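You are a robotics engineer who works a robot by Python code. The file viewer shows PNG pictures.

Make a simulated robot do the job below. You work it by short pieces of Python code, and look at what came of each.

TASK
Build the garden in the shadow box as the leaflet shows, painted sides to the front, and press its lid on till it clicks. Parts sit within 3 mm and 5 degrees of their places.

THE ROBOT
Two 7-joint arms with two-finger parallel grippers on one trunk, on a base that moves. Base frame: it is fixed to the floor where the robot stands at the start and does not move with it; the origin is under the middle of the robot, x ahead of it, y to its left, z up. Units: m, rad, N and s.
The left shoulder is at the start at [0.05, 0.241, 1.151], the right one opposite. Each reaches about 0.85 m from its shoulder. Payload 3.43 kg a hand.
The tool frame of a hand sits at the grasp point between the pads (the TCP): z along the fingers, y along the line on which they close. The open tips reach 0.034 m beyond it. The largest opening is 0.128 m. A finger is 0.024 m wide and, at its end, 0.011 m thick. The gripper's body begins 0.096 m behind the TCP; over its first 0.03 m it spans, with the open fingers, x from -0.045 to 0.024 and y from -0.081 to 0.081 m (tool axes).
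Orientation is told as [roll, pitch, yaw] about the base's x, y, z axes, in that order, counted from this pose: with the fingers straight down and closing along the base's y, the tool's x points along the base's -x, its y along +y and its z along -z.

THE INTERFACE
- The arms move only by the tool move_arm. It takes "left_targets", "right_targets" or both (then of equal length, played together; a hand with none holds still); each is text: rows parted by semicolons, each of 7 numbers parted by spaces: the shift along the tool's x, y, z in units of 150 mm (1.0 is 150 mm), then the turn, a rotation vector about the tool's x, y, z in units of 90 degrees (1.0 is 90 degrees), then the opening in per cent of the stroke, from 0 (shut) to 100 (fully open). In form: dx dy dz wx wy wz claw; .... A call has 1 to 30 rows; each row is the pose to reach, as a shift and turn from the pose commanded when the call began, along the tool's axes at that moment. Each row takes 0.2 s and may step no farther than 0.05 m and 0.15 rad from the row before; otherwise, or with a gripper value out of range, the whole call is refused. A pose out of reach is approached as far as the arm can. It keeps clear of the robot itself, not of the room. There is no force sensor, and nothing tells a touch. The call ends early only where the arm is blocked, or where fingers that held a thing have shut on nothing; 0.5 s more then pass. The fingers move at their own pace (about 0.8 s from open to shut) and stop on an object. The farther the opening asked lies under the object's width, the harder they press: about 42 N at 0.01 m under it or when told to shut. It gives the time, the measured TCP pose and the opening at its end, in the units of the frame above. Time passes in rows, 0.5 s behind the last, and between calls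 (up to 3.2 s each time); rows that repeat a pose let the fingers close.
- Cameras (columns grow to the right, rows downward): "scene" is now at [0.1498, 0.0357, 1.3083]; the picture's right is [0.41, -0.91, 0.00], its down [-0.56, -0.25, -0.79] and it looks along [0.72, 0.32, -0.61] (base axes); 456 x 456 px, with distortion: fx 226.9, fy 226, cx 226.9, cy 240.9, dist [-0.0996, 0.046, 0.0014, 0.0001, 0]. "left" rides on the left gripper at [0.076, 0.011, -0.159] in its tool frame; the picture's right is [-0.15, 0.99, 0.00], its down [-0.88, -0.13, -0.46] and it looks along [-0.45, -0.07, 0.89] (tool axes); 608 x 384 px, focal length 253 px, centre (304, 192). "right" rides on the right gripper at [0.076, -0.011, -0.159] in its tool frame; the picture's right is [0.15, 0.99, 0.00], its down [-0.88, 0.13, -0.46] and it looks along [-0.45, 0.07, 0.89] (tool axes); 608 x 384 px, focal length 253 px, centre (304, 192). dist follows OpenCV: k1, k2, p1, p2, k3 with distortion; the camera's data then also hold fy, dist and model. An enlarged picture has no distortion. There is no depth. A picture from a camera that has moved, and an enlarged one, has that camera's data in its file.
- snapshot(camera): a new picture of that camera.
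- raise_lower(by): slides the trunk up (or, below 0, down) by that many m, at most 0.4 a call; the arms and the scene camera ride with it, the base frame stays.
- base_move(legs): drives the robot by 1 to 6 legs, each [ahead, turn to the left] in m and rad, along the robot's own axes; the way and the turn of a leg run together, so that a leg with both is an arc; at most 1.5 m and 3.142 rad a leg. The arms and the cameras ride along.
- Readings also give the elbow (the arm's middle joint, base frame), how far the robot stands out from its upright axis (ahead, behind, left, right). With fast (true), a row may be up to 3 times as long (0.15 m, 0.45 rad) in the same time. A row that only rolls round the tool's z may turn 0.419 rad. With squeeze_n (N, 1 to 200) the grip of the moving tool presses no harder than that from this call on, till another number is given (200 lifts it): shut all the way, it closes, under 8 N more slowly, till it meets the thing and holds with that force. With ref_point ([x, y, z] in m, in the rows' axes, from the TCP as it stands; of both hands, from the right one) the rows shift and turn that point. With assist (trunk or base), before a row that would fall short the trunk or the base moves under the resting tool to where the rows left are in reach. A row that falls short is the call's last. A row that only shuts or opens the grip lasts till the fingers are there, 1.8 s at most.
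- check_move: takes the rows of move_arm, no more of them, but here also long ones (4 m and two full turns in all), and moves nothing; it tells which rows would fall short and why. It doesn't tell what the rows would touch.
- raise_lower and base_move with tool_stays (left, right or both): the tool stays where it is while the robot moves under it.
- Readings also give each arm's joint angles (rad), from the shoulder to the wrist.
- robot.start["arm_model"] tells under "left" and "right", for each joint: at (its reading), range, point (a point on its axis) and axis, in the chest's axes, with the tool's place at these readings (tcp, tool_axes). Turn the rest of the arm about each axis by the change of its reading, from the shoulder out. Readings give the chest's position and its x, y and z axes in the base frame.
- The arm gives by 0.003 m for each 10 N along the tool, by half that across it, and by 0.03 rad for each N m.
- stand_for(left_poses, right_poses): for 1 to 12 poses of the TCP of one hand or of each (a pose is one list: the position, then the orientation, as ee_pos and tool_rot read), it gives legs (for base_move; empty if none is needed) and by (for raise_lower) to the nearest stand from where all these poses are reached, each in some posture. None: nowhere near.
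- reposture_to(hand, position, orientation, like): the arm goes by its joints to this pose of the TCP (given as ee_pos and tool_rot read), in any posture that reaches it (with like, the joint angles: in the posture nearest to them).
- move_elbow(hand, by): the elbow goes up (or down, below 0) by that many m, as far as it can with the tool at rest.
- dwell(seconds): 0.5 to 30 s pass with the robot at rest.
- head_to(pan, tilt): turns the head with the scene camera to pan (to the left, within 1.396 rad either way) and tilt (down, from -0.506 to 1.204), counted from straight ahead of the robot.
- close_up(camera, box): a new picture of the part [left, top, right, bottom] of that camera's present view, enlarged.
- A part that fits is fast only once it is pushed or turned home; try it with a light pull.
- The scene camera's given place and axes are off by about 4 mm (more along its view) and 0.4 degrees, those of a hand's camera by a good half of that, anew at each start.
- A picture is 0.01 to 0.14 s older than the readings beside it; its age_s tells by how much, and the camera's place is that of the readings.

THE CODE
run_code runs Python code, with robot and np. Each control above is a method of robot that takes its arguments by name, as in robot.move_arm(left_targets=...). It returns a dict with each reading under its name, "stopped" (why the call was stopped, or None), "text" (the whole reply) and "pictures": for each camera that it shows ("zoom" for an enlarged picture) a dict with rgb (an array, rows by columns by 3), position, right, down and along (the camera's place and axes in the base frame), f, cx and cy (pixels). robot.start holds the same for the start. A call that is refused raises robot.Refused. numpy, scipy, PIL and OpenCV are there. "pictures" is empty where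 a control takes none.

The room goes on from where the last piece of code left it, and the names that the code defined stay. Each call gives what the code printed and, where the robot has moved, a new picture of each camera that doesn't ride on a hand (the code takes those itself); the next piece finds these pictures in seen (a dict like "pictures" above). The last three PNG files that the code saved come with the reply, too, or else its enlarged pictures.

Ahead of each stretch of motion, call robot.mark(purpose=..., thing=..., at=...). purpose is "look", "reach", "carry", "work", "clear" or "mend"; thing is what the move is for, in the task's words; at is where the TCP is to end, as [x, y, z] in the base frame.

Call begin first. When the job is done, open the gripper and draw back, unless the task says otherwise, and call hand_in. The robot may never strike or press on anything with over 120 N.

Request:
begin()

```text
The code runs in /workdir/runs/start0.
time_s: 0.0
left_ee_pos: [0.379, 0.3914, 1.2122]
left_tool_rot: [0.002, 0.0, 0.001]
left_finger_gap: 0.1279
left_joint angles: [-0.15, 2.314, 0.49, 1.531, 2.318, -1.812, 0.302]
left_elbow: [0.1009, 0.4634, 1.3629]
right_ee_pos: [0.3036, 0.0179, 1.215]
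right_tool_rot: [0.0, 0.001, 0.0]
right_finger_gap: 0.1281
right_joint angles: [2.093, 0.089, -1.141, 1.52, -1.018, 2.011, -1.468]
right_elbow: [0.3162, -0.2509, 1.3139]
trunk travel left (down, up): [-0.322, 0.079]
robot x, y, heading: [0.0008, -0.0038, 0.0]
stands out: [0.424, 0.28, 0.533, 0.314]
chest position: [0.0, -0.0001, 1.1505]
chest axes: [[1.0, 0.0, 0.0], [0.0, 1.0, 0.0], [0.0, 0.0, 1.0]]
head pan, tilt: [0.421, 0.66]
at 0 s; pictures: scene
```

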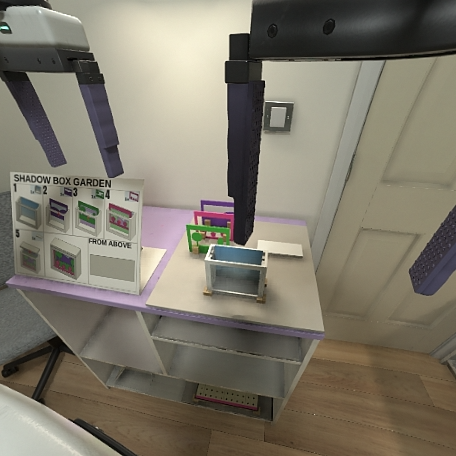

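```python
from PIL import Image
import cv2
def save(p,name,scale=1):
    im=Image.fromarray(np.asarray(p['rgb']).astype(np.uint8))
    if scale!=1: im=im.resize((int(im.width*scale),int(im.height*scale)),Image.LANCZOS)
    im.save(name)
print(robot.start.keys())
r=robot.close_up(camera='scene',box=[0,160,150,310]); print(r['text'])
p=r['pictures']['zoom']; print({k:(v if k!='rgb' else v.shape) for k,v in p.items()})
save(p,'a.png')
r=robot.close_up(camera='scene',box=[170,180,320,330]); save(r['pictures']['zoom'],'b.png')
print(robot.start['arm_model'])
```

```text
dict_keys(['stopped', 'text', 'time_s', 'left_ee_pos', 'left_tool_rot', 'left_finger_gap', 'left_joint angles', 'left_elbow', 'right_ee_pos', 'right_tool_rot', 'right_finger_gap', 'right_joint angles', 'right_elbow', 'trunk travel left (down, up)', 'robot x, y, heading', 'stands out', 'chest position', 'chest axes', 'head pan, tilt', 'pictures', 'arm_model'])
2.81 times; it has an f, cx and cy of its own
{'position': array([0.1498, 0.0357, 1.3083]), 'right': array([ 0.4085, -0.9128,  0.    ]), 'down': array([-0.5592, -0.2502, -0.7904]), 'along': array([ 0.7214,  0.3228, -0.6126]), 'f': 638.0, 'cx': 674.5, 'cy': 246.8, 'age_s': 0.049, 'rgb': (456, 456, 3)}
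{'left': {'at': [-0.1501, 2.31483, 0.49114, 1.5303, 2.31867, -1.81113, 0.30212], 'range': [[-1.15192, 2.96706], [-0.40143, 2.56563], [-2.56563, 2.56563], [0.03491, 2.51327], [-2.86234, 2.86234], [-2.00713, 2.00713], [-3.00197, 3.00197]], 'point': [[0.05, 0.1768, 0.0], [0.05, 0.2412, 0.0], [0.0594, 0.3096, 0.0623], [0.0999, 0.4629, 0.2118], [0.1902, 0.45, 0.2479], [0.3793, 0.391, 0.2964], [0.3793, 0.391, 0.2414]], 'axis': [[0.0, -1.0, 0.0], [0.9888, 0.0, -0.1496], [-0.1013, -0.7358, -0.6696], [0.3693, 0.5972, -0.7121], [-0.9271, 0.2893, -0.2381], [-0.2979, -0.9546, 0.0], [-0.0001, 0.0, 1.0]], 'slides': [False, False, False, False, False, False, False], 'tcp': [0.3793, 0.391, 0.0604], 'tool_axes': [[-1.0, 0.0003, -0.0001], [0.0003, 1.0, 0.0], [0.0001, 0.0, -1.0]]}, 'right': {'at': [2.09335, 0.08954, -1.14127, 1.51966, -1.017, 2.00992, -1.46747], 'range': [[-1.15192, 2.96706], [-0.40143, 2.56563], [-2.56563, 2.56563], [0.03491, 2.51327], [-2.86234, 2.86234], [-2.00713, 2.00713], [-3.00197, 3.00197]], 'point': [[0.05, -0.1767, 0.0], [0.05, -0.2411, 0.0], [0.1303, -0.2495, 0.0462], [0.3148, -0.2508, 0.1621], [0.3232, -0.1671, 0.2126], [0.3042, 0.0164, 0.2996], [0.3043, 0.0165, 0.2446]], 'axis': [[0.0, -1.0, 0.0], [0.4991, 0.0, -0.8665], [0.8631, -0.0895, 0.4971], [-0.4861, -0.4148, 0.7692], [-0.0931, 0.8998, 0.4263], [-0.9947, -0.1028, -0.0003], [0.0001, 0.0013, -1.0]], 'slides': [False, False, False, False, False, False, False], 'tcp': [0.3043, 0.0168, 0.0636], 'tool_axes': [[-1.0, 0.0003, -0.0001], [0.0003, 1.0, 0.0013], [0.0001, 0.0013, -1.0]]}}
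at 0 s; pictures: a.png, b.png
```

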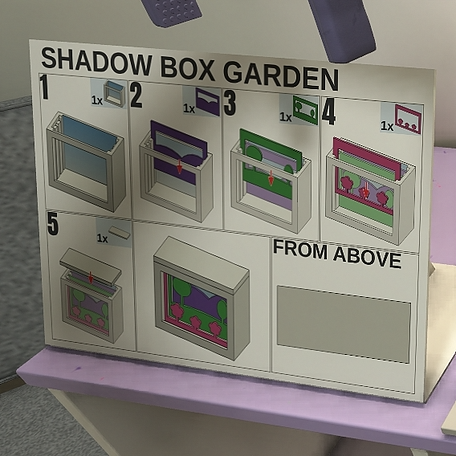

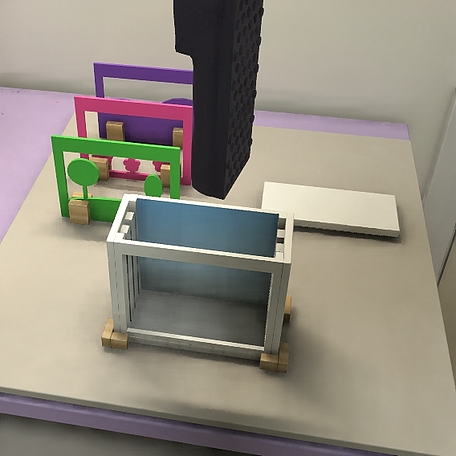

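```python
def zoom(cam,box,name=None,scale=2):
    r=robot.close_up(camera=cam,box=box); p=r['pictures']['zoom']
    if name: save(p,name,scale)
    return p
zoom('scene',[8,178,80,250],'a.png')
zoom('scene',[70,180,142,252],'b.png')
zoom('scene',[10,220,90,300],'c.png')
```

```text
at 0 s; pictures: a.png, b.png, c.png
```

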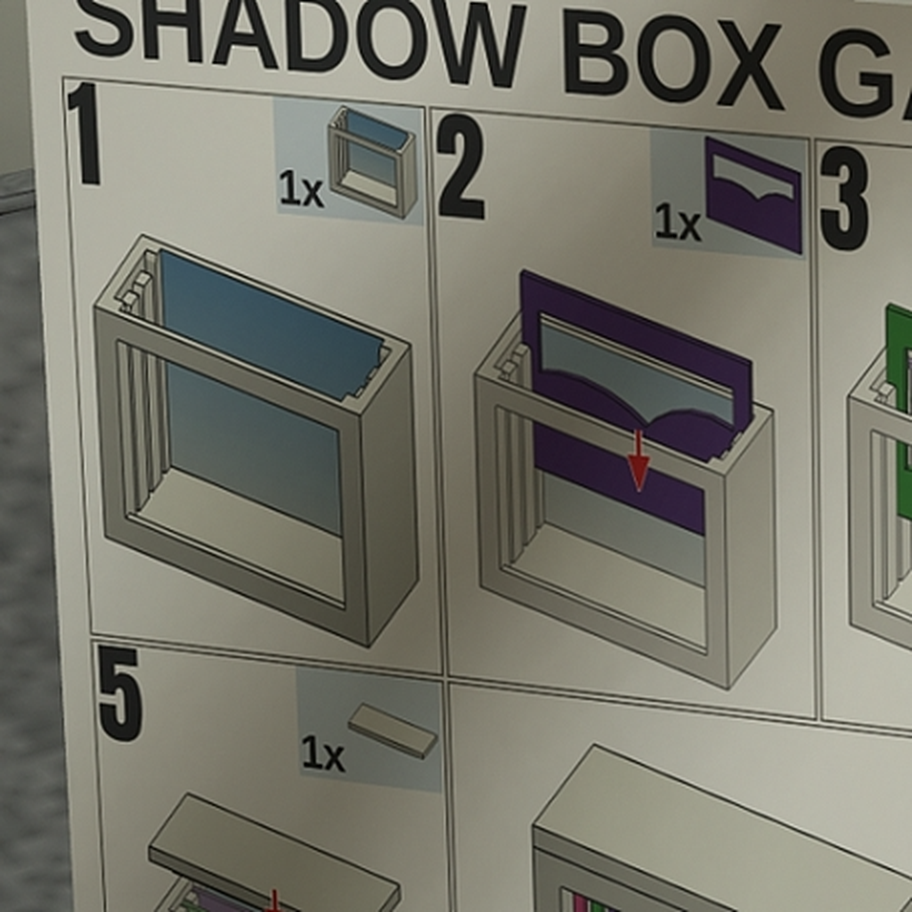

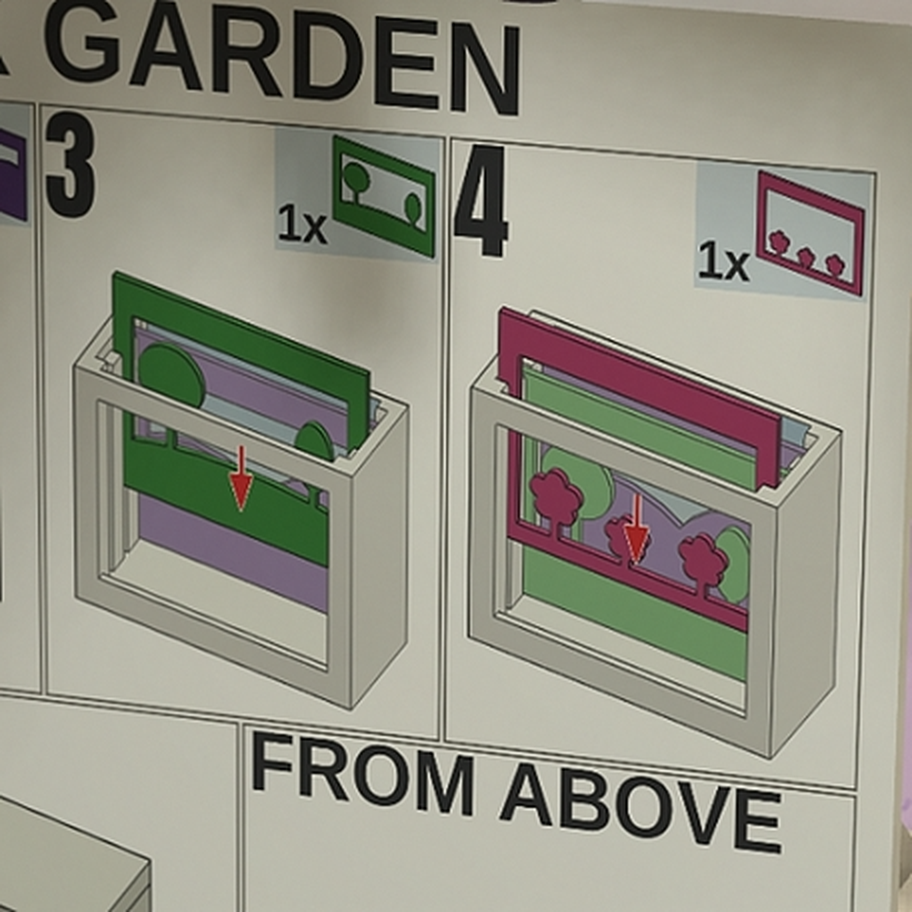

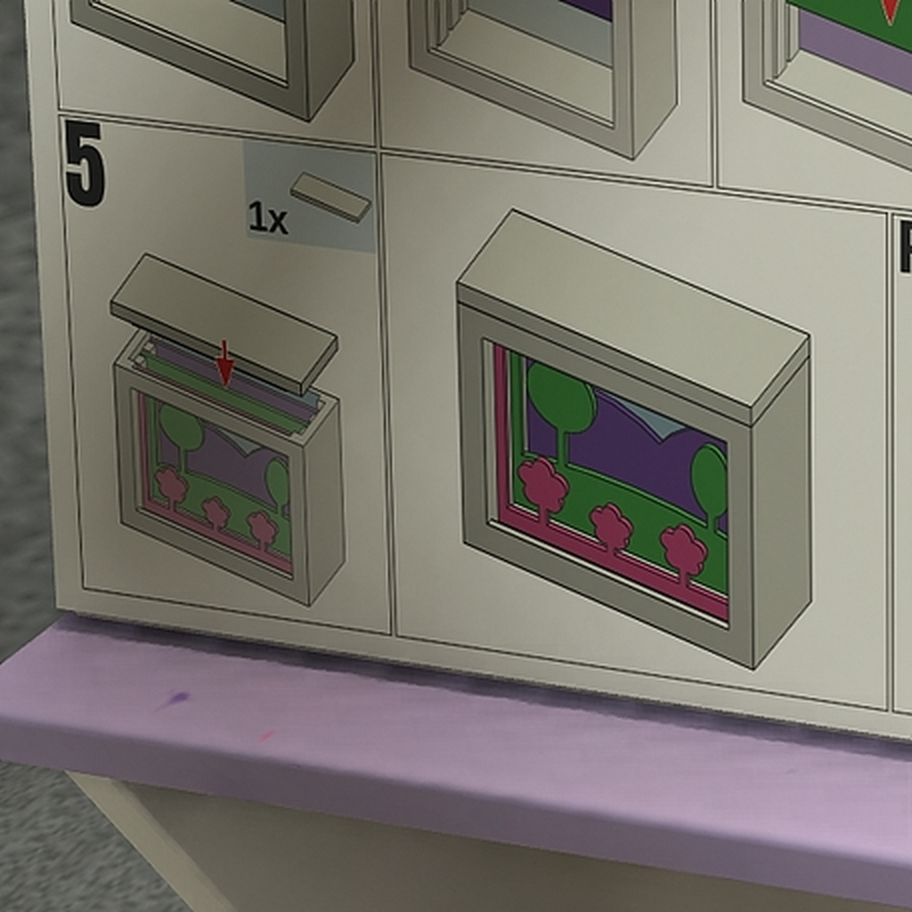

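```python
pr=robot.snapshot(camera='right')['pictures']['right']; save(pr,'a.png',2)
pl=robot.snapshot(camera='left')['pictures']['left']; save(pl,'b.png',2)
zoom('scene',[195,230,275,310],'c.png')
print({k:(v if k!='rgb' else v.shape) for k,v in pr.items()})
print({k:(v if k!='rgb' else v.shape) for k,v in robot.start['pictures']['scene'].items()})
```

```text
{'position': array([0.228 , 0.0065, 1.3735]), 'right': array([-1.452e-01,  9.894e-01,  2.000e-04]), 'down': array([0.8801, 0.129 , 0.4568]), 'along': array([ 0.4519,  0.0665, -0.8896]), 'f': 252.8, 'cx': 304.0, 'cy': 192.0, 'age_s': 0.022, 'rgb': (384, 608, 3)}
{'position': array([0.1498, 0.0357, 1.3083]), 'right': array([ 0.4085, -0.9128,  0.    ]), 'down': array([-0.5592, -0.2502, -0.7904]), 'along': array([ 0.7214,  0.3228, -0.6126]), 'f': 226.9, 'cx': 226.9, 'cy': 240.9, 'fy': 226.0, 'dist': array([-0.0996,  0.046 ,  0.0014,  0.0001,  0.    ]), 'model': 'radial', 'age_s': 0.049, 'rgb': (456, 456, 3)}
at 0 s; pictures: a.png, b.png, c.png
```

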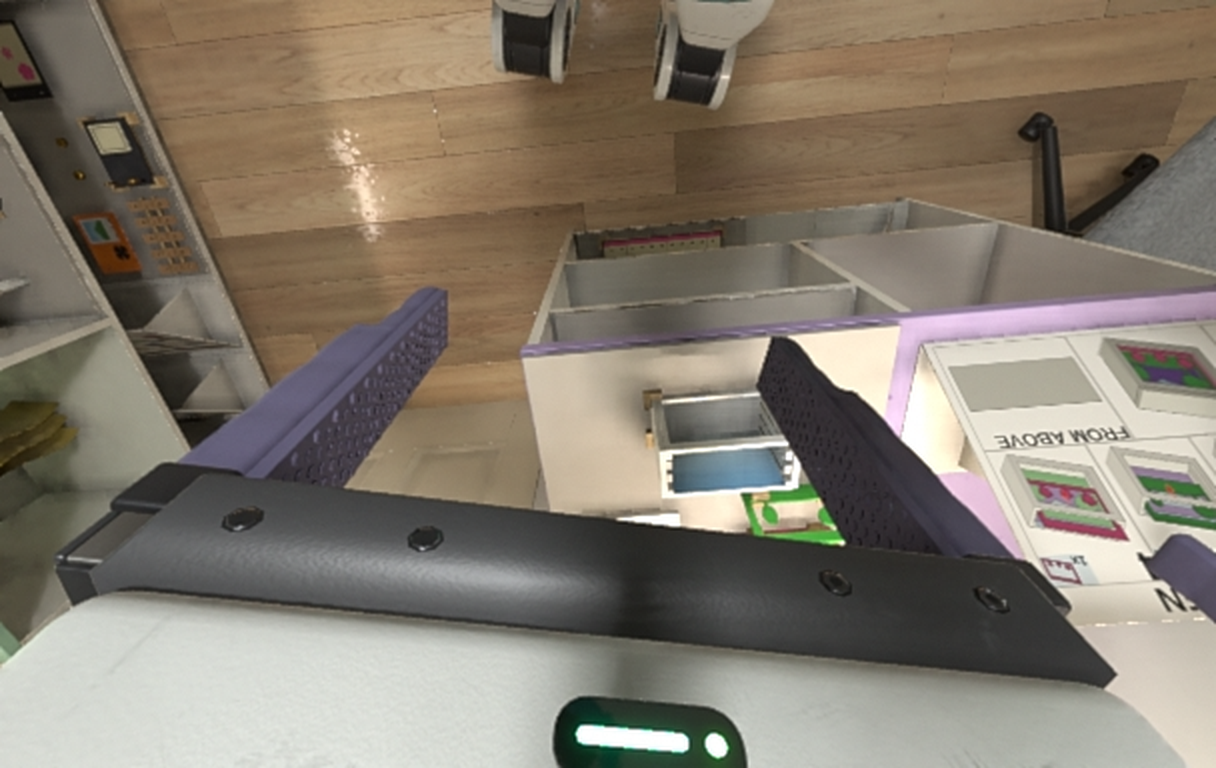

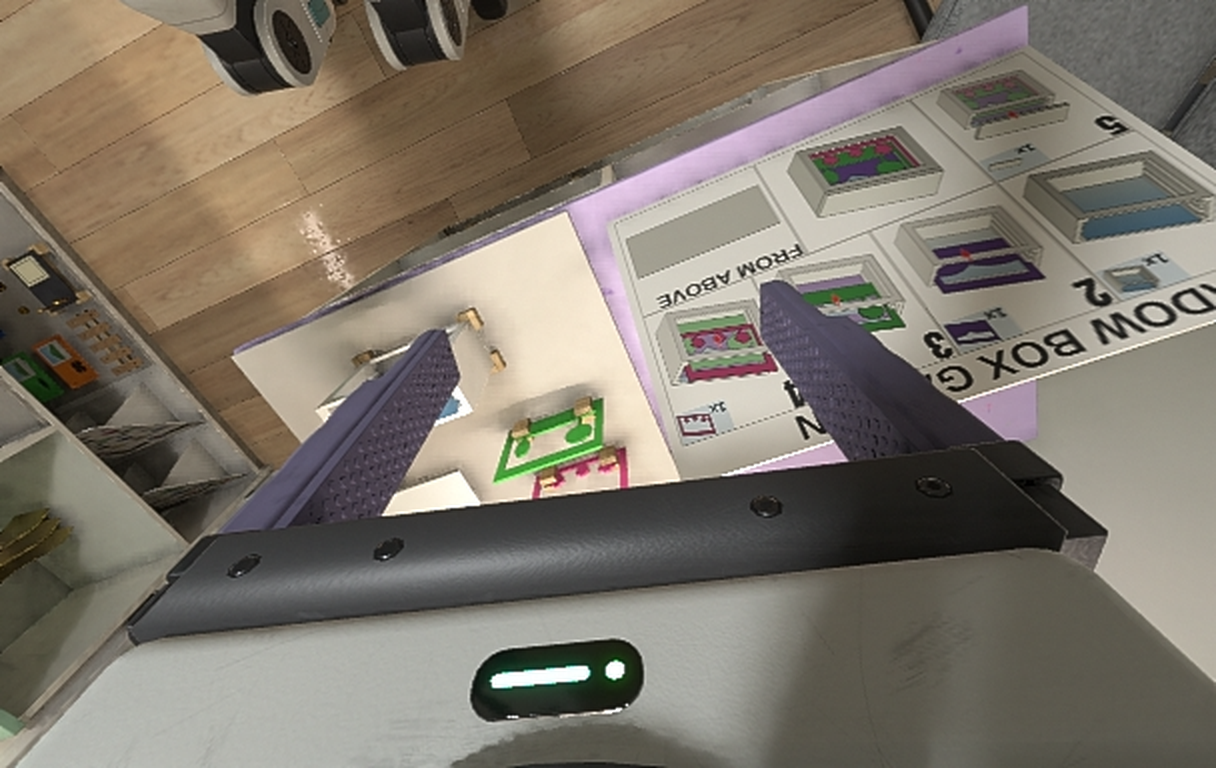

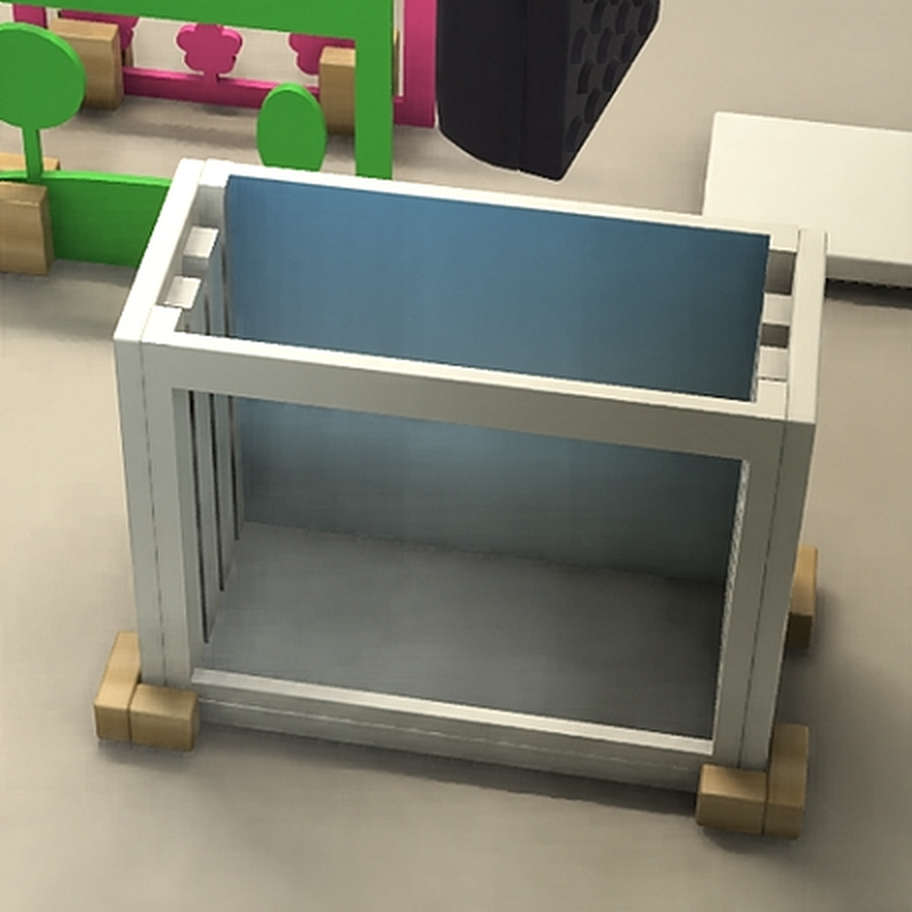

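```python
S1=zoom('scene',[195,230,275,310])
S2=zoom('scene',[178,190,258,270],'a.png')
R1=zoom('right',[300,180,440,280],'b.png')
L1=zoom('left',[150,140,330,265],'c.png')
for p in (S1,S2,R1,L1): print({k:(v if k!='rgb' else v.shape) for k,v in p.items()})
```

```text
{'position': array([0.1498, 0.0357, 1.3083]), 'right': array([ 0.4085, -0.9128,  0.    ]), 'down': array([-0.5592, -0.2502, -0.7904]), 'along': array([ 0.7214,  0.3228, -0.6126]), 'f': 1273.1, 'cx': 181.9, 'cy': 62.0, 'age_s': 0.049, 'rgb': (456, 456, 3)}
{'position': array([0.1498, 0.0357, 1.3083]), 'right': array([ 0.4085, -0.9128,  0.    ]), 'down': array([-0.5592, -0.2502, -0.7904]), 'along': array([ 0.7214,  0.3228, -0.6126]), 'f': 1277.4, 'cx': 278.6, 'cy': 290.6, 'age_s': 0.049, 'rgb': (456, 456, 3)}
{'position': array([0.228 , 0.0065, 1.3735]), 'right': array([-1.452e-01,  9.894e-01,  2.000e-04]), 'down': array([0.8801, 0.129 , 0.4568]), 'along': array([ 0.4519,  0.0665, -0.8896]), 'f': 970.9, 'cx': 50.6, 'cy': 46.1, 'age_s': 0.022, 'rgb': (384, 608, 3)}
{'position': array([0.3017, 0.4045, 1.3709]), 'right': array([1.481e-01, 9.890e-01, 5.000e-04]), 'down': array([ 0.8798, -0.132 ,  0.4567]), 'along': array([ 0.4518, -0.0672, -0.8896]), 'f': 776.7, 'cx': 500.6, 'cy': 159.7, 'age_s': 0.05, 'rgb': (384, 608, 3)}
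at 0 s; pictures: a.png, b.png, c.png
```

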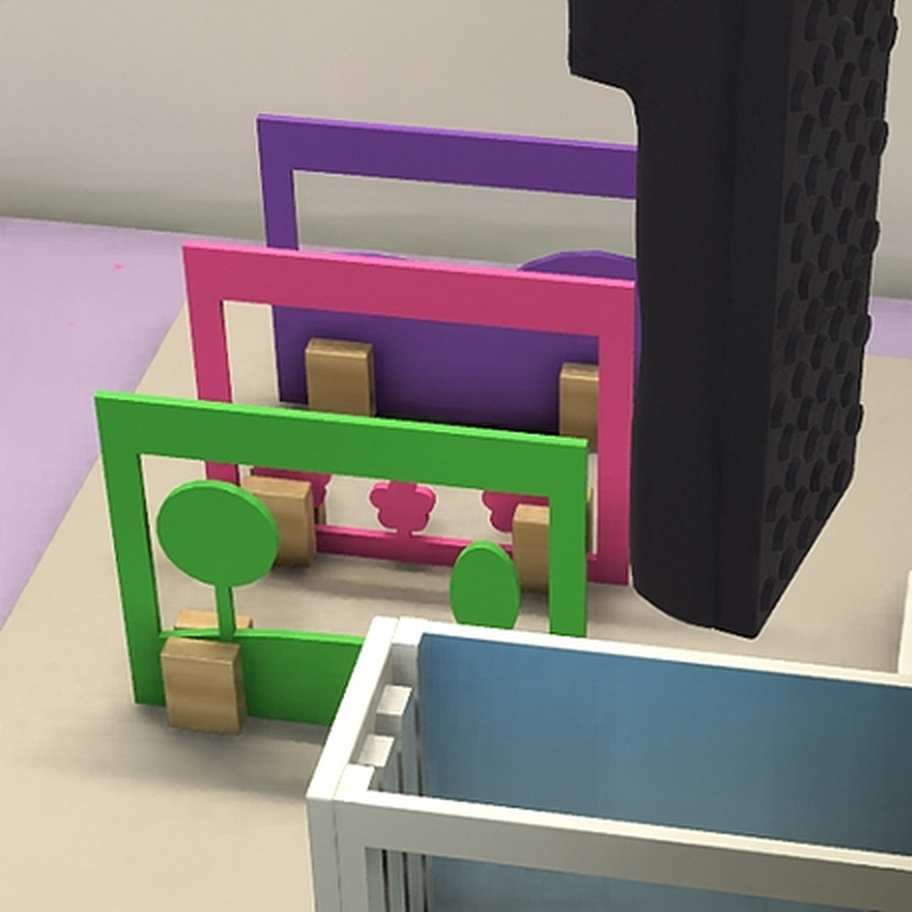

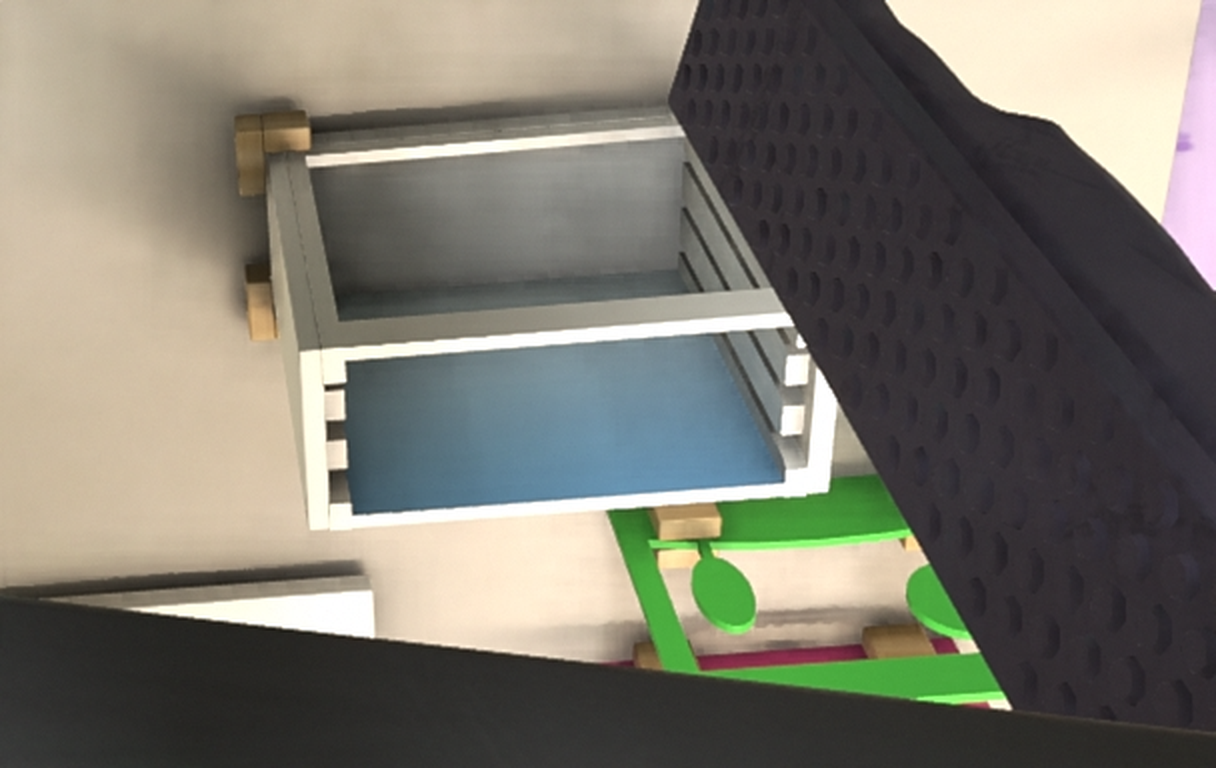

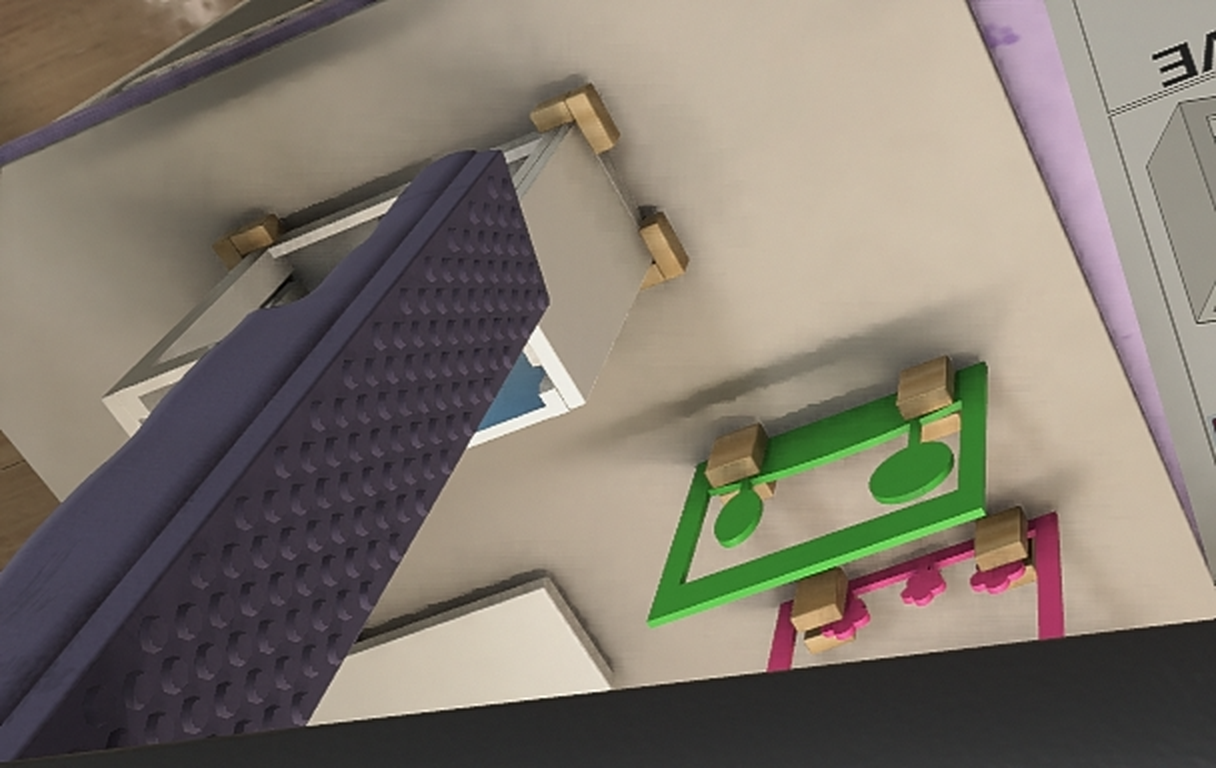

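```python
np.set_printoptions(precision=4,suppress=True,linewidth=150)
def ray(p,uv,s=2):
    u,v=uv[0]/s,uv[1]/s
    d=p['along']+p['right']*(u-p['cx'])/p['f']+p['down']*(v-p['cy'])/p.get('fy',p['f'])
    return np.array(p['position']),d/np.linalg.norm(d)
def tri(*obs,s=2):
    A=np.zeros((3,3));b=np.zeros(3);rs=[]
    for p,uv in obs:
        o,d=ray(p,uv,s);M=np.eye(3)-np.outer(d,d);A+=M;b+=M@o;rs.append((o,M))
    x=np.linalg.solve(A,b)
    return x,[round(float(np.linalg.norm(M@(x-o)))*1000,1) for o,M in rs]
def onz(p,uv,z,s=2):
    o,d=ray(p,uv,s);return o+d*(z-o[2])/d[2]
def proj(p,X,s=2):
    d=np.asarray(X)-p['position'];z=d@p['along']
    return np.stack([(d@p['right'])/z*p['f']+p['cx'],(d@p['down'])/z*p.get('fy',p['f'])+p['cy']],-1)*s
print('FR',tri((S1,(815,423)),(R1,(300,351)),(L1,(104,397))))
print('BR',tri((S1,(827,232)),(R1,(310,529))))
print('BL',tri((S1,(181,159)),(R1,(829,490)),(L1,(585,403))))
print('gTL',tri((S2,(95,393)),(L1,(985,517))))
print('gTR',tri((S2,(587,439)),(L1,(648,625))))
print('gBL',tri((S2,(136,703)),(L1,(986,362))))
print('chockFL',tri((S1,(94,703)),(L1,(591,85))))
print('lid FL',tri((R1,(373,590)),(L1,(544,577))))
```

```text
FR (array([0.4988, 0.0991, 0.9656]), [3.3, 2.5, 5.2])
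BR (array([0.5537, 0.1112, 0.9698]), [1.1, 1.1])
BL (array([0.5203, 0.2443, 0.9678]), [2.3, 2.6, 4.2])
gTL (array([0.5838, 0.3566, 0.9568]), [1.9, 1.9])
gTR (array([0.6121, 0.2374, 0.9569]), [3.8, 3.8])
gBL (array([0.5823, 0.3562, 0.8569]), [2.5, 2.5])
chockFL (array([0.4533, 0.2395, 0.8653]), [4.2, 4.2])
lid FL (array([0.6554, 0.164 , 0.862 ]), [6.1, 6.1])
at 0 s; pictures: none, as the robot has not moved
```

```python
SA=zoom('scene',[0,160,150,310]); SB=zoom('scene',[170,180,320,330])
zt=0.856
print('leaflet BR',tri((SA,(426*2,402*2)),(pl,(609,222)),(pr,(920,343))))
print('leaflet BL',tri((SA,(45*2,345*2)),(pl,(1032,45))))
print('leaflet grid mid right',tri((SA,(420*2,250*2)),(pl,(644,315))))
print('leaflet grid 4 top-right',tri((SA,(425*2,99*2)),(pr,(1031,593))))
print('mat FR',onz(pr,(524,358),zt),onz(pl,(232,356),zt),'mat FL',onz(pr,(900,325),zt),onz(pl,(566,211),zt))
for n,uv in dict(gTL=(95,393),gTR=(587,439),pTL=(183,243),vTL=(258,116)).items(): print(n,onz(S2,uv,0.957))
for uv in [(264,182),(395,195),(400,231)]: print('lid',onz(SB,uv,0.866,s=1))
y=np.radians(14-90)
poses=[[0.72,0.33,0.985,0,0,y],[0.72,0.33,1.11,0,0,y],[0.5,0.17,1.11,0,0,y],[0.5,0.17,1.0,0,0,y],[0.69,0.1,0.892,0,0,y]]
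print(robot.stand_for(left_poses=poses))
y=np.radians(14+90)
poses2=[p[:5]+[y] for p in poses]
print(robot.stand_for(left_poses=poses2))
print(robot.stand_for(right_poses=poses2))
zoom('scene',[240,215,316,291],'a.png')
```

```text
leaflet BR (array([0.393 , 0.3911, 0.8427]), [3.0, 4.8, 3.0])
leaflet BL (array([0.2953, 0.7757, 0.8495]), [0.4, 0.4])
leaflet grid mid right (array([0.4496, 0.4117, 0.9705]), [4.1, 4.1])
leaflet grid 4 top-right (array([0.5311, 0.432 , 1.0688]), [9.1, 9.1])
mat FR [ 0.4721 -0.0527  0.856 ] [ 0.4665 -0.043   0.856 ] mat FL [0.3736 0.3484 0.856 ] [0.3699 0.3532 0.856 ]
gTL [0.5862 0.3566 0.957 ]
gTR [0.6177 0.2372 0.957 ]
pTL [0.6585 0.3743 0.957 ]
vTL [0.731  0.3919 0.957 ]
lid [0.7156 0.18   0.866 ]
lid [0.7506 0.0466 0.866 ]
lid [0.6944 0.0325 0.866 ]
{'stopped': None, 'text': 'legs: [[0.15, 0.0], [0.0, -0.262]]\nby: 0.0', 'legs': [[0.15, 0.0], [0.0, -0.262]], 'by': 0.0, 'pictures': {}}
{'stopped': None, 'text': 'legs: [[0.15, 0.0], [0.0, -0.262]]\nby: 0.0', 'legs': [[0.15, 0.0], [0.0, -0.262]], 'by': 0.0, 'pictures': {}}
{'stopped': None, 'text': 'legs: [[0.0, 1.107], [0.1677, 0.0], [0.0, -0.059]]\nby: 0.0', 'legs': [[0.0, 1.107], [0.1677, 0.0], [0.0, -0.059]], 'by': 0.0, 'pictures': {}}
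at 0 s; pictures: scene, a.png
```

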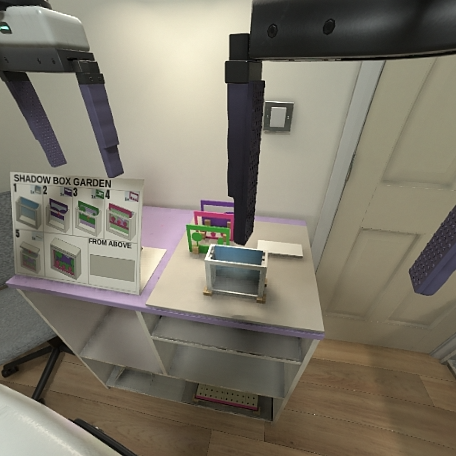

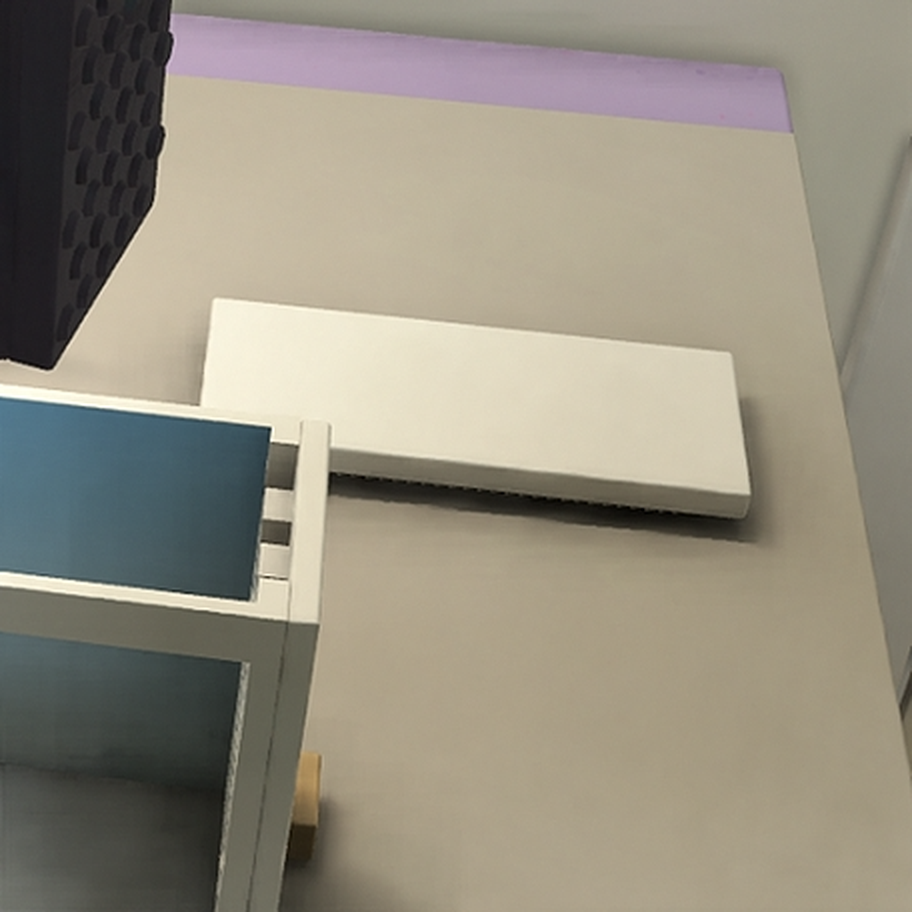

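```python
from scipy.spatial.transform import Rotation as Rot
from scipy.optimize import least_squares
for uv in [(530,78),(690,106)]: print('wheel',onz(pr,uv,0.08))
for uv in [(270,95),(420,68)]: print('wheel',onz(pl,uv,0.08))
for uv in [(570,232),(905,199)]: print('cab foot',onz(pr,uv,0.0))
for uv in [(1035,125),(1145,162)]: print('chair caster',onz(pr,uv,0.04))
AM=robot.start['arm_model']
def fk(hand,q):
    m=AM[hand];R=np.eye(3);t=np.zeros(3);pts=[]
    for i in range(7):
        p=np.array(m['point'][i]);a=np.array(m['axis'][i]);a=a/np.linalg.norm(a)
        pts.append(R@p+t)
        Ri=Rot.from_rotvec(a*(q[i]-m['at'][i])).as_matrix()
        t=R@(p-Ri@p)+t;R=R@Ri
    return R@np.array(m['tcp'])+t,R@np.array(m['tool_axes']).T,np.array(pts)
R0=np.diag([-1.,1,-1])
def Rrpy(rpy): return Rot.from_euler('xyz',rpy).as_matrix()@R0
def rpyR(R): return Rot.from_matrix(R@R0.T).as_euler('xyz')
for h in ('left','right'):
    P=fk(h,AM[h]['at'])[2]; print(np.linalg.norm(P[3]-P[1]),np.linalg.norm(P[5]-P[3]))
yb=np.radians(14.2); n_=np.array([np.cos(yb),np.sin(yb),0]); w_=np.array([-np.sin(yb),np.cos(yb),0])
key=dict(v=[0.746,0.333,0.983],vup=[0.746,0.333,1.11],box=[0.50,0.17,1.0],boxup=[0.5,0.17,1.11],lid=[0.705,0.106,0.892])
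for dx,hd in [(0.15,0),(0.18,0),(0.2,0),(0.17,-0.1),(0.15,-0.262)]:
    sh=np.array([dx,0,1.1505])+Rot.from_euler('z',hd).apply([0.05,0.2412,0])
    print(dx,hd,{k:round(np.linalg.norm(np.array(v)+[0,0,0.236]-sh),3) for k,v in key.items()})
```

```text
wheel [ 0.1633 -0.1757  0.08  ]
wheel [0.165  0.1834 0.08  ]
wheel [ 0.1334 -0.3278  0.08  ]
wheel [0.1335 0.0174 0.08  ]
cab foot [ 0.4931 -0.0559  0.    ]
cab foot [0.2859 0.7871 0.    ]
chair caster [0.0837 0.9988 0.04  ]
chair caster [0.1194 1.3042 0.04  ]
0.3106447166780726 0.30065117661502677
0.3106276549182317 0.30068995659981734
0.15 0 {'v': np.float64(0.558), 'vup': np.float64(0.587), 'box': np.float64(0.32), 'boxup': np.float64(0.365), 'lid': np.float64(0.523)}
0.18 0 {'v': np.float64(0.529), 'vup': np.float64(0.559), 'box': np.float64(0.292), 'boxup': np.float64(0.341), 'lid': np.float64(0.494)}
0.2 0 {'v': np.float64(0.509), 'vup': np.float64(0.541), 'box': np.float64(0.274), 'boxup': np.float64(0.325), 'lid': np.float64(0.475)}
0.17 -0.1 {'v': np.float64(0.516), 'vup': np.float64(0.548), 'box': np.float64(0.278), 'boxup': np.float64(0.329), 'lid': np.float64(0.479)}
0.15 -0.262 {'v': np.float64(0.503), 'vup': np.float64(0.535), 'box': np.float64(0.259), 'boxup': np.float64(0.313), 'lid': np.float64(0.459)}
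at 0 s; pictures: none, as the robot has not moved
```

```python
print(tri((pr,(530,78)),(pl,(270,95))),tri((pr,(690,106)),(pl,(420,68))))
def onplane(p,uv,P0,nn,s=2):
    o,d=ray(p,uv,s);return o+d*((np.array(P0)-o)@nn)/(d@nn)
print('leaflet top right',onplane(SA,(435,68),[0.393,0.391,0.845],w_,s=1))
zoom('right',[200,0,440,150],'a.png')
def ik(hand,P,R,q0,elz=None):
    lo,hi=np.array(AM[hand]['range']).T
    def f(q):
        p,Rq,pts=fk(hand,q)
        return np.r_[(p-P)*100,Rot.from_matrix(Rq@R.T).as_rotvec()*30,(q-q0)*0.05]
    s=least_squares(f,np.clip(q0,lo+1e-3,hi-1e-3),bounds=(lo,hi));return s.x,np.linalg.norm(s.fun[:6])
for yaw in (104,-76):
    q=np.array(AM['left']['at']);ch=np.array([0.17,0,1.1505]);P0=np.array([0.549,0.391,1.212]);y0=0
    for k in ['v','vup','boxup','box','lid']:
        for t in np.linspace(0.1,1,10):
            q,e=ik('left',P0+(np.array(key[k])-P0)*t-ch,Rrpy([0,0,np.radians(y0+(yaw-y0)*t)]),q)
        P0=np.array(key[k]);y0=yaw
        print(yaw,k,q.round(2),round(e,3),fk('left',q)[2][3]+ch)
```

```text
(array([ 0.1805, -0.1252,  0.4372]), [0.6, 0.6]) (array([0.1833, 0.1314, 0.4605]), [0.2, 0.2])
leaflet top right [0.5354 0.427  1.1002]
104 v [-1.04  2.57  0.74  1.12  2.21 -1.35  2.09] 0.0 [0.4577 0.3988 1.2736]
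104 vup [-1.07  2.57  1.23  0.88  1.93 -1.79  2.09] 0.0 [0.4606 0.3942 1.2737]
104 boxup [-0.68  2.38  1.24  2.06  2.27 -1.58  3.  ] 0.0 [0.3735 0.4423 1.3307]
104 box [-0.63  2.47  0.86  2.24  2.13 -1.16  3.  ] 0.0 [0.3797 0.4229 1.3454]
104 lid [-1.15  2.57  0.98  1.7   1.88 -1.06  2.78] 7.442 [0.4703 0.3961 1.2498]
-76 v [-1.05  2.55  0.77  1.12  2.18 -1.36 -1.04] 0.0 [0.4577 0.4017 1.2698]
-76 vup [-1.07  2.57  1.23  0.88  1.93 -1.79 -1.05] 0.0 [0.4607 0.3942 1.2737]
-76 boxup [-0.78  2.36  1.36  2.06  2.22 -1.64 -0.09] 0.0 [0.3868 0.4466 1.3133]
-76 box [-0.95  2.33  1.22  2.24  1.97 -1.41 -0.01] 0.0 [0.4087 0.4536 1.2762]
-76 lid [-1.15  2.57  0.98  1.7   1.88 -1.06 -0.36] 7.444 [0.4703 0.3961 1.2498]
at 0 s; pictures: a.png
```

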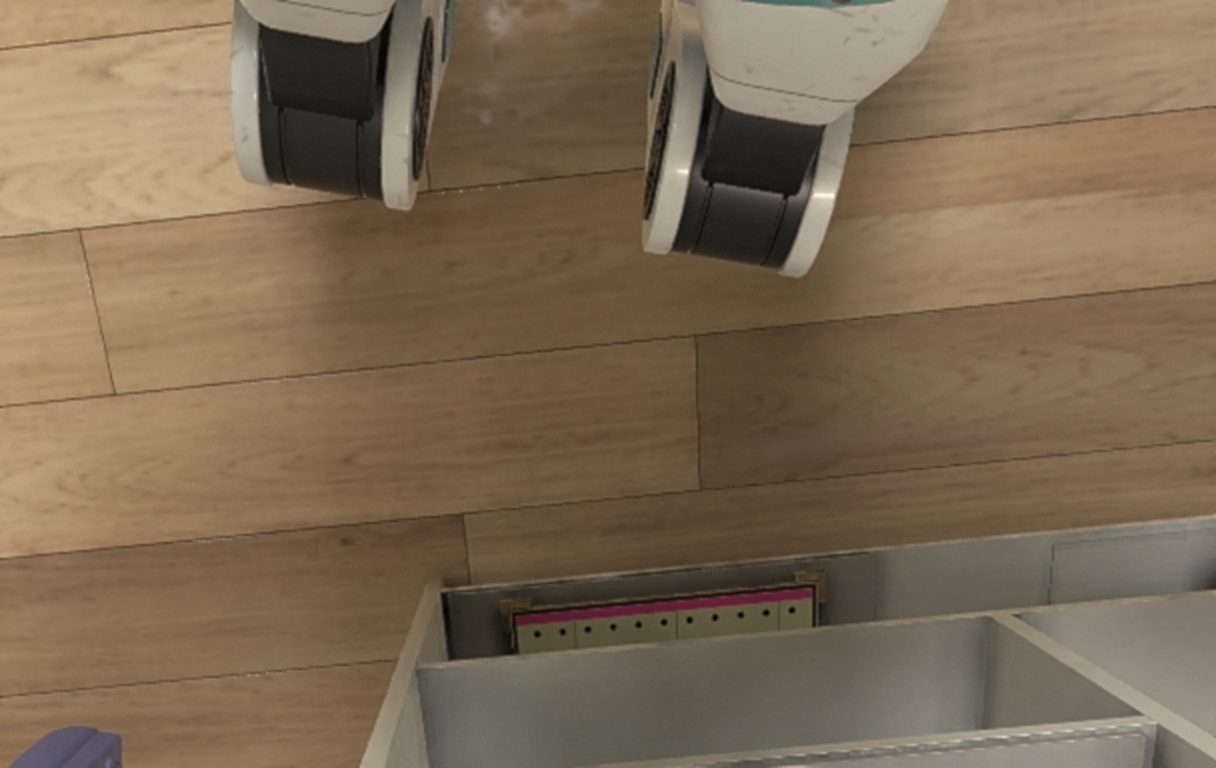

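```python
lo,hi=np.array(AM['left']['range']).T
from scipy.optimize import minimize
def best(P,R,q0):
    def con(x):
        p,Rq,_=fk('left',x[:7]);return np.r_[(p-P)*5,Rot.from_matrix(Rq@R.T).as_rotvec()]
    s=minimize(lambda x:-x[7],np.r_[q0,0],constraints=[dict(type='eq',fun=con),dict(type='ineq',fun=lambda x:np.r_[x[:7]-lo-x[7],hi-x[:7]-x[7]])],method='SLSQP',options=dict(maxiter=40,ftol=1e-4))
    return s.x[7] if np.abs(con(s.x)).max()<5e-3 else -9,s.x[:7]
import time;t0=time.time()
q0=np.array([-0.8,2.36,1.0,1.6,2.2,-1.6,-0.3])
for d,hd,dz in [(0.12,-0.3,0),(0.12,-0.45,0),(0.15,-0.3,0),(0.15,-0.45,0),(0.12,-0.45,-0.05),(0.15,-0.45,-0.05),(0.15,-0.3,-0.05),(0.12,-0.6,0),(0.12,-0.6,-0.05),(0.15,-0.45,-0.1)]:
    c=np.array([d*np.sin(hd)/hd,d*(1-np.cos(hd))/hd,1.1505+dz]);Rc=Rot.from_euler('z',hd).as_matrix()
    out={k:round(float(best(Rc.T@(np.array(v)-c),Rc.T@Rrpy([0,0,np.radians(-76)]),q0)[0]),2) for k,v in key.items()}
    print(d,hd,dz,out,round(time.time()-t0))
print(onz(pr,(270,395),0),onz(pr,(110,0),0))
```

```text
0.12 -0.3 0 {'v': 0.35, 'vup': 0.29, 'box': 0.18, 'boxup': 0.38, 'lid': 0.07} 0
0.12 -0.45 0 {'v': 0.59, 'vup': 0.37, 'box': 0.08, 'boxup': 0.29, 'lid': 0.27} 0
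0.15 -0.3 0 {'v': 0.46, 'vup': 0.34, 'box': 0.08, 'boxup': 0.29, 'lid': 0.12} 0
0.15 -0.45 0 {'v': 0.61, 'vup': 0.39, 'box': -0.02, 'boxup': 0.2, 'lid': 0.34} 0
0.12 -0.45 -0.05 {'v': 0.51, 'vup': 0.28, 'box': 0.16, 'boxup': 0.31, 'lid': 0.33} 0
0.15 -0.45 -0.05 {'v': 0.52, 'vup': 0.3, 'box': 0.04, 'boxup': 0.29, 'lid': 0.4} 0
0.15 -0.3 -0.05 {'v': 0.47, 'vup': 0.24, 'box': 0.16, 'boxup': 0.33, 'lid': 0.17} 1
0.12 -0.6 0 {'v': 0.17, 'vup': 0.39, 'box': 0.01, 'boxup': -0.19, 'lid': 0.55} 1
0.12 -0.6 -0.05 {'v': 0.04, 'vup': 0.3, 'box': -0.05, 'boxup': 0.24, 'lid': 0.62} 1
0.15 -0.45 -0.1 {'v': 0.44, 'vup': 0.2, 'box': 0.18, 'boxup': 0.2, 'lid': 0.44} 1
[ 1.1149 -0.9179  0.    ] [ 0.1464 -1.1108  0.    ]
at 0 s; pictures: none, as the robot has not moved
```

```python
def row(P0,Ra,P,R,claw):
    d=Ra.T@(np.asarray(P)-P0)/0.15; w=Rot.from_matrix(Ra.T@R).as_rotvec()/(np.pi/2)
    return ' '.join('%.5f'%x for x in np.r_[d,w])+' %.2f'%claw
st=robot.start
P0=np.array(st['left_ee_pos']);Ra=Rrpy(st['left_tool_rot'])
key.update(g=[0.60,0.297,0.983],gup=[0.60,0.297,1.11],lidup=[0.705,0.106,1.03],boxf=[0.49,0.167,1.0])
for d,hd in [(0.11,-0.40),(0.12,-0.40),(0.10,-0.45),(0.12,-0.35)]:
    c=np.array([d*np.sin(hd)/hd,d*(1-np.cos(hd))/hd,0]);Rc=Rot.from_euler('z',hd).as_matrix()
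    rows=[row(P0,Ra,Rc.T@(np.array(key[k])-c),Rc.T@Rrpy([0,0,np.radians(-76)]),30) for k in ['vup','v','vup','boxup','box','boxup','gup','g','gup','boxup','boxf','boxup','lidup','lid','lidup','boxup','box']]
    r=robot.check_move(left_targets=';'.join(rows));print(d,hd,r['text'])
print(r.keys())
```

```text
0.11 -0.4 every row is in reach
0.12 -0.4 every row is in reach
0.1 -0.45 every row is in reach
0.12 -0.35 every row is in reach
dict_keys(['stopped', 'text', 'every row is in reach', 'pictures'])
at 0 s; pictures: scene
```

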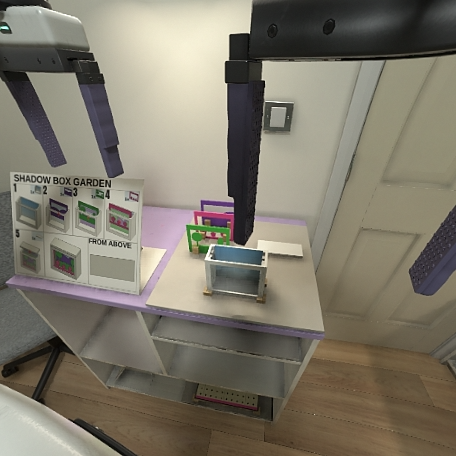

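```python
robot.mark(purpose='reach',thing='purple hills frame',at=[0.613,0.19,1.212])
r=robot.base_move(legs=[[0.115,-0.40]]);print(r['text'])
robot.mark(purpose='look',thing='shadow box and its parts',at=list(map(float,r['left_ee_pos'])))
r=robot.head_to(pan=1.08,tilt=0.72);print(r['text'])
last=r
pl=robot.snapshot(camera='left')['pictures']['left']; save(pl,'b.png',2)
```

```text
time_s: 1.9
left_ee_pos: [0.611, 0.1887, 1.2108]
left_tool_rot: [-0.001, 0.0, -0.403]
left_finger_gap: 0.1279
left_joint angles: [-0.148, 2.313, 0.49, 1.532, 2.318, -1.81, 0.304]
left_elbow: [0.3814, 0.364, 1.3591]
right_ee_pos: [0.3947, -0.1266, 1.2147]
right_tool_rot: [0.001, -0.001, -0.403]
right_finger_gap: 0.1281
right_joint angles: [2.093, 0.091, -1.141, 1.52, -1.018, 2.011, -1.468]
right_elbow: [0.2988, -0.3743, 1.3136]
trunk travel left (down, up): [-0.322, 0.079]
robot x, y, heading: [0.1101, -0.0211, -0.402]
stands out: [0.424, 0.28, 0.534, 0.314]
chest position: [0.1092, -0.0222, 1.1504]
chest axes: [[0.9197, -0.3926, -0.0003], [0.3926, 0.9197, 0.0001], [0.0002, -0.0002, 1.0]]
head pan, tilt: [0.421, 0.66]
time_s: 3.3
left_ee_pos: [0.6112, 0.1886, 1.2109]
left_tool_rot: [-0.001, 0.0, -0.405]
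left_finger_gap: 0.1279
left_joint angles: [-0.15, 2.314, 0.49, 1.532, 2.318, -1.81, 0.304]
left_elbow: [0.3819, 0.3646, 1.3629]
right_ee_pos: [0.3947, -0.1265, 1.2148]
right_tool_rot: [0.001, -0.001, -0.405]
right_finger_gap: 0.1281
right_joint angles: [2.093, 0.089, -1.141, 1.52, -1.016, 2.011, -1.468]
right_elbow: [0.2986, -0.3764, 1.3111]
trunk travel left (down, up): [-0.322, 0.079]
robot x, y, heading: [0.1104, -0.0211, -0.402]
stands out: [0.424, 0.28, 0.534, 0.314]
chest position: [0.1093, -0.022, 1.1504]
chest axes: [[0.9196, -0.3929, 0.0], [0.3929, 0.9196, 0.0], [0.0, 0.0, 1.0]]
head pan, tilt: [1.082, 0.719]
at 3 s; pictures: scene, b.png
```

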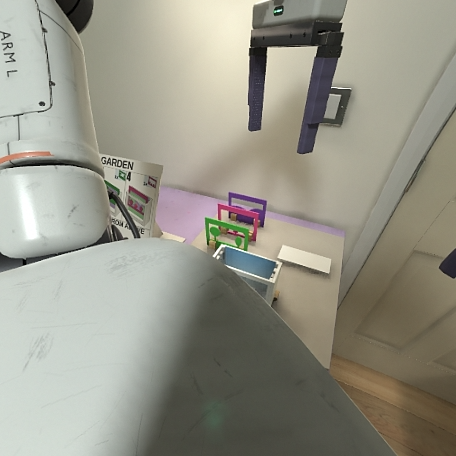

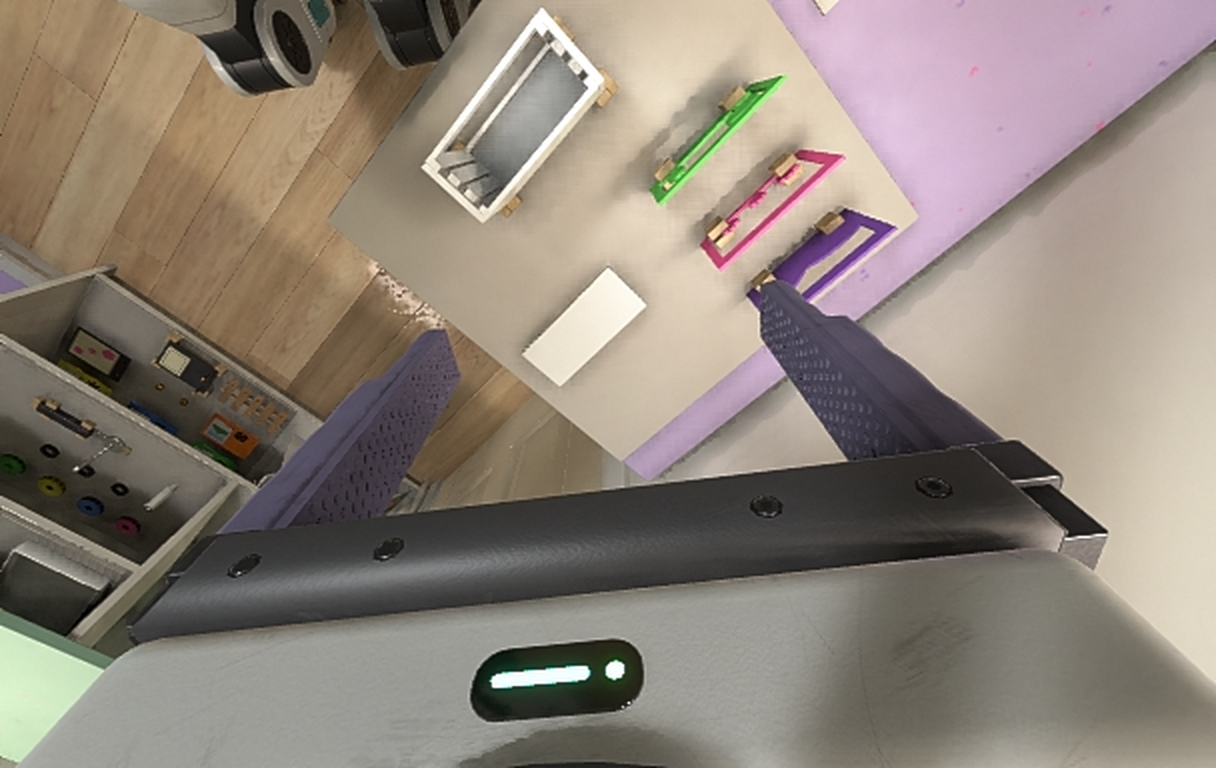

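```python
L2a=zoom('left',[235,0,336,64],'a.png')
L2b=zoom('left',[190,55,291,119],'b.png')
L2c=zoom('left',[300,28,480,160],'c.png')
print({k:(v if k!='rgb' else v.shape) for k,v in L2a.items()})
```

```text
{'position': array([0.545 , 0.2303, 1.3708]), 'right': array([ 0.523 ,  0.8524, -0.0007]), 'down': array([ 0.7591, -0.4655,  0.4551]), 'along': array([ 0.3875, -0.2386, -0.8905]), 'f': 1517.0, 'cx': 415.0, 'cy': 1152.0, 'age_s': 0.05, 'rgb': (384, 608, 3)}
at 3 s; pictures: a.png, b.png, c.png
```

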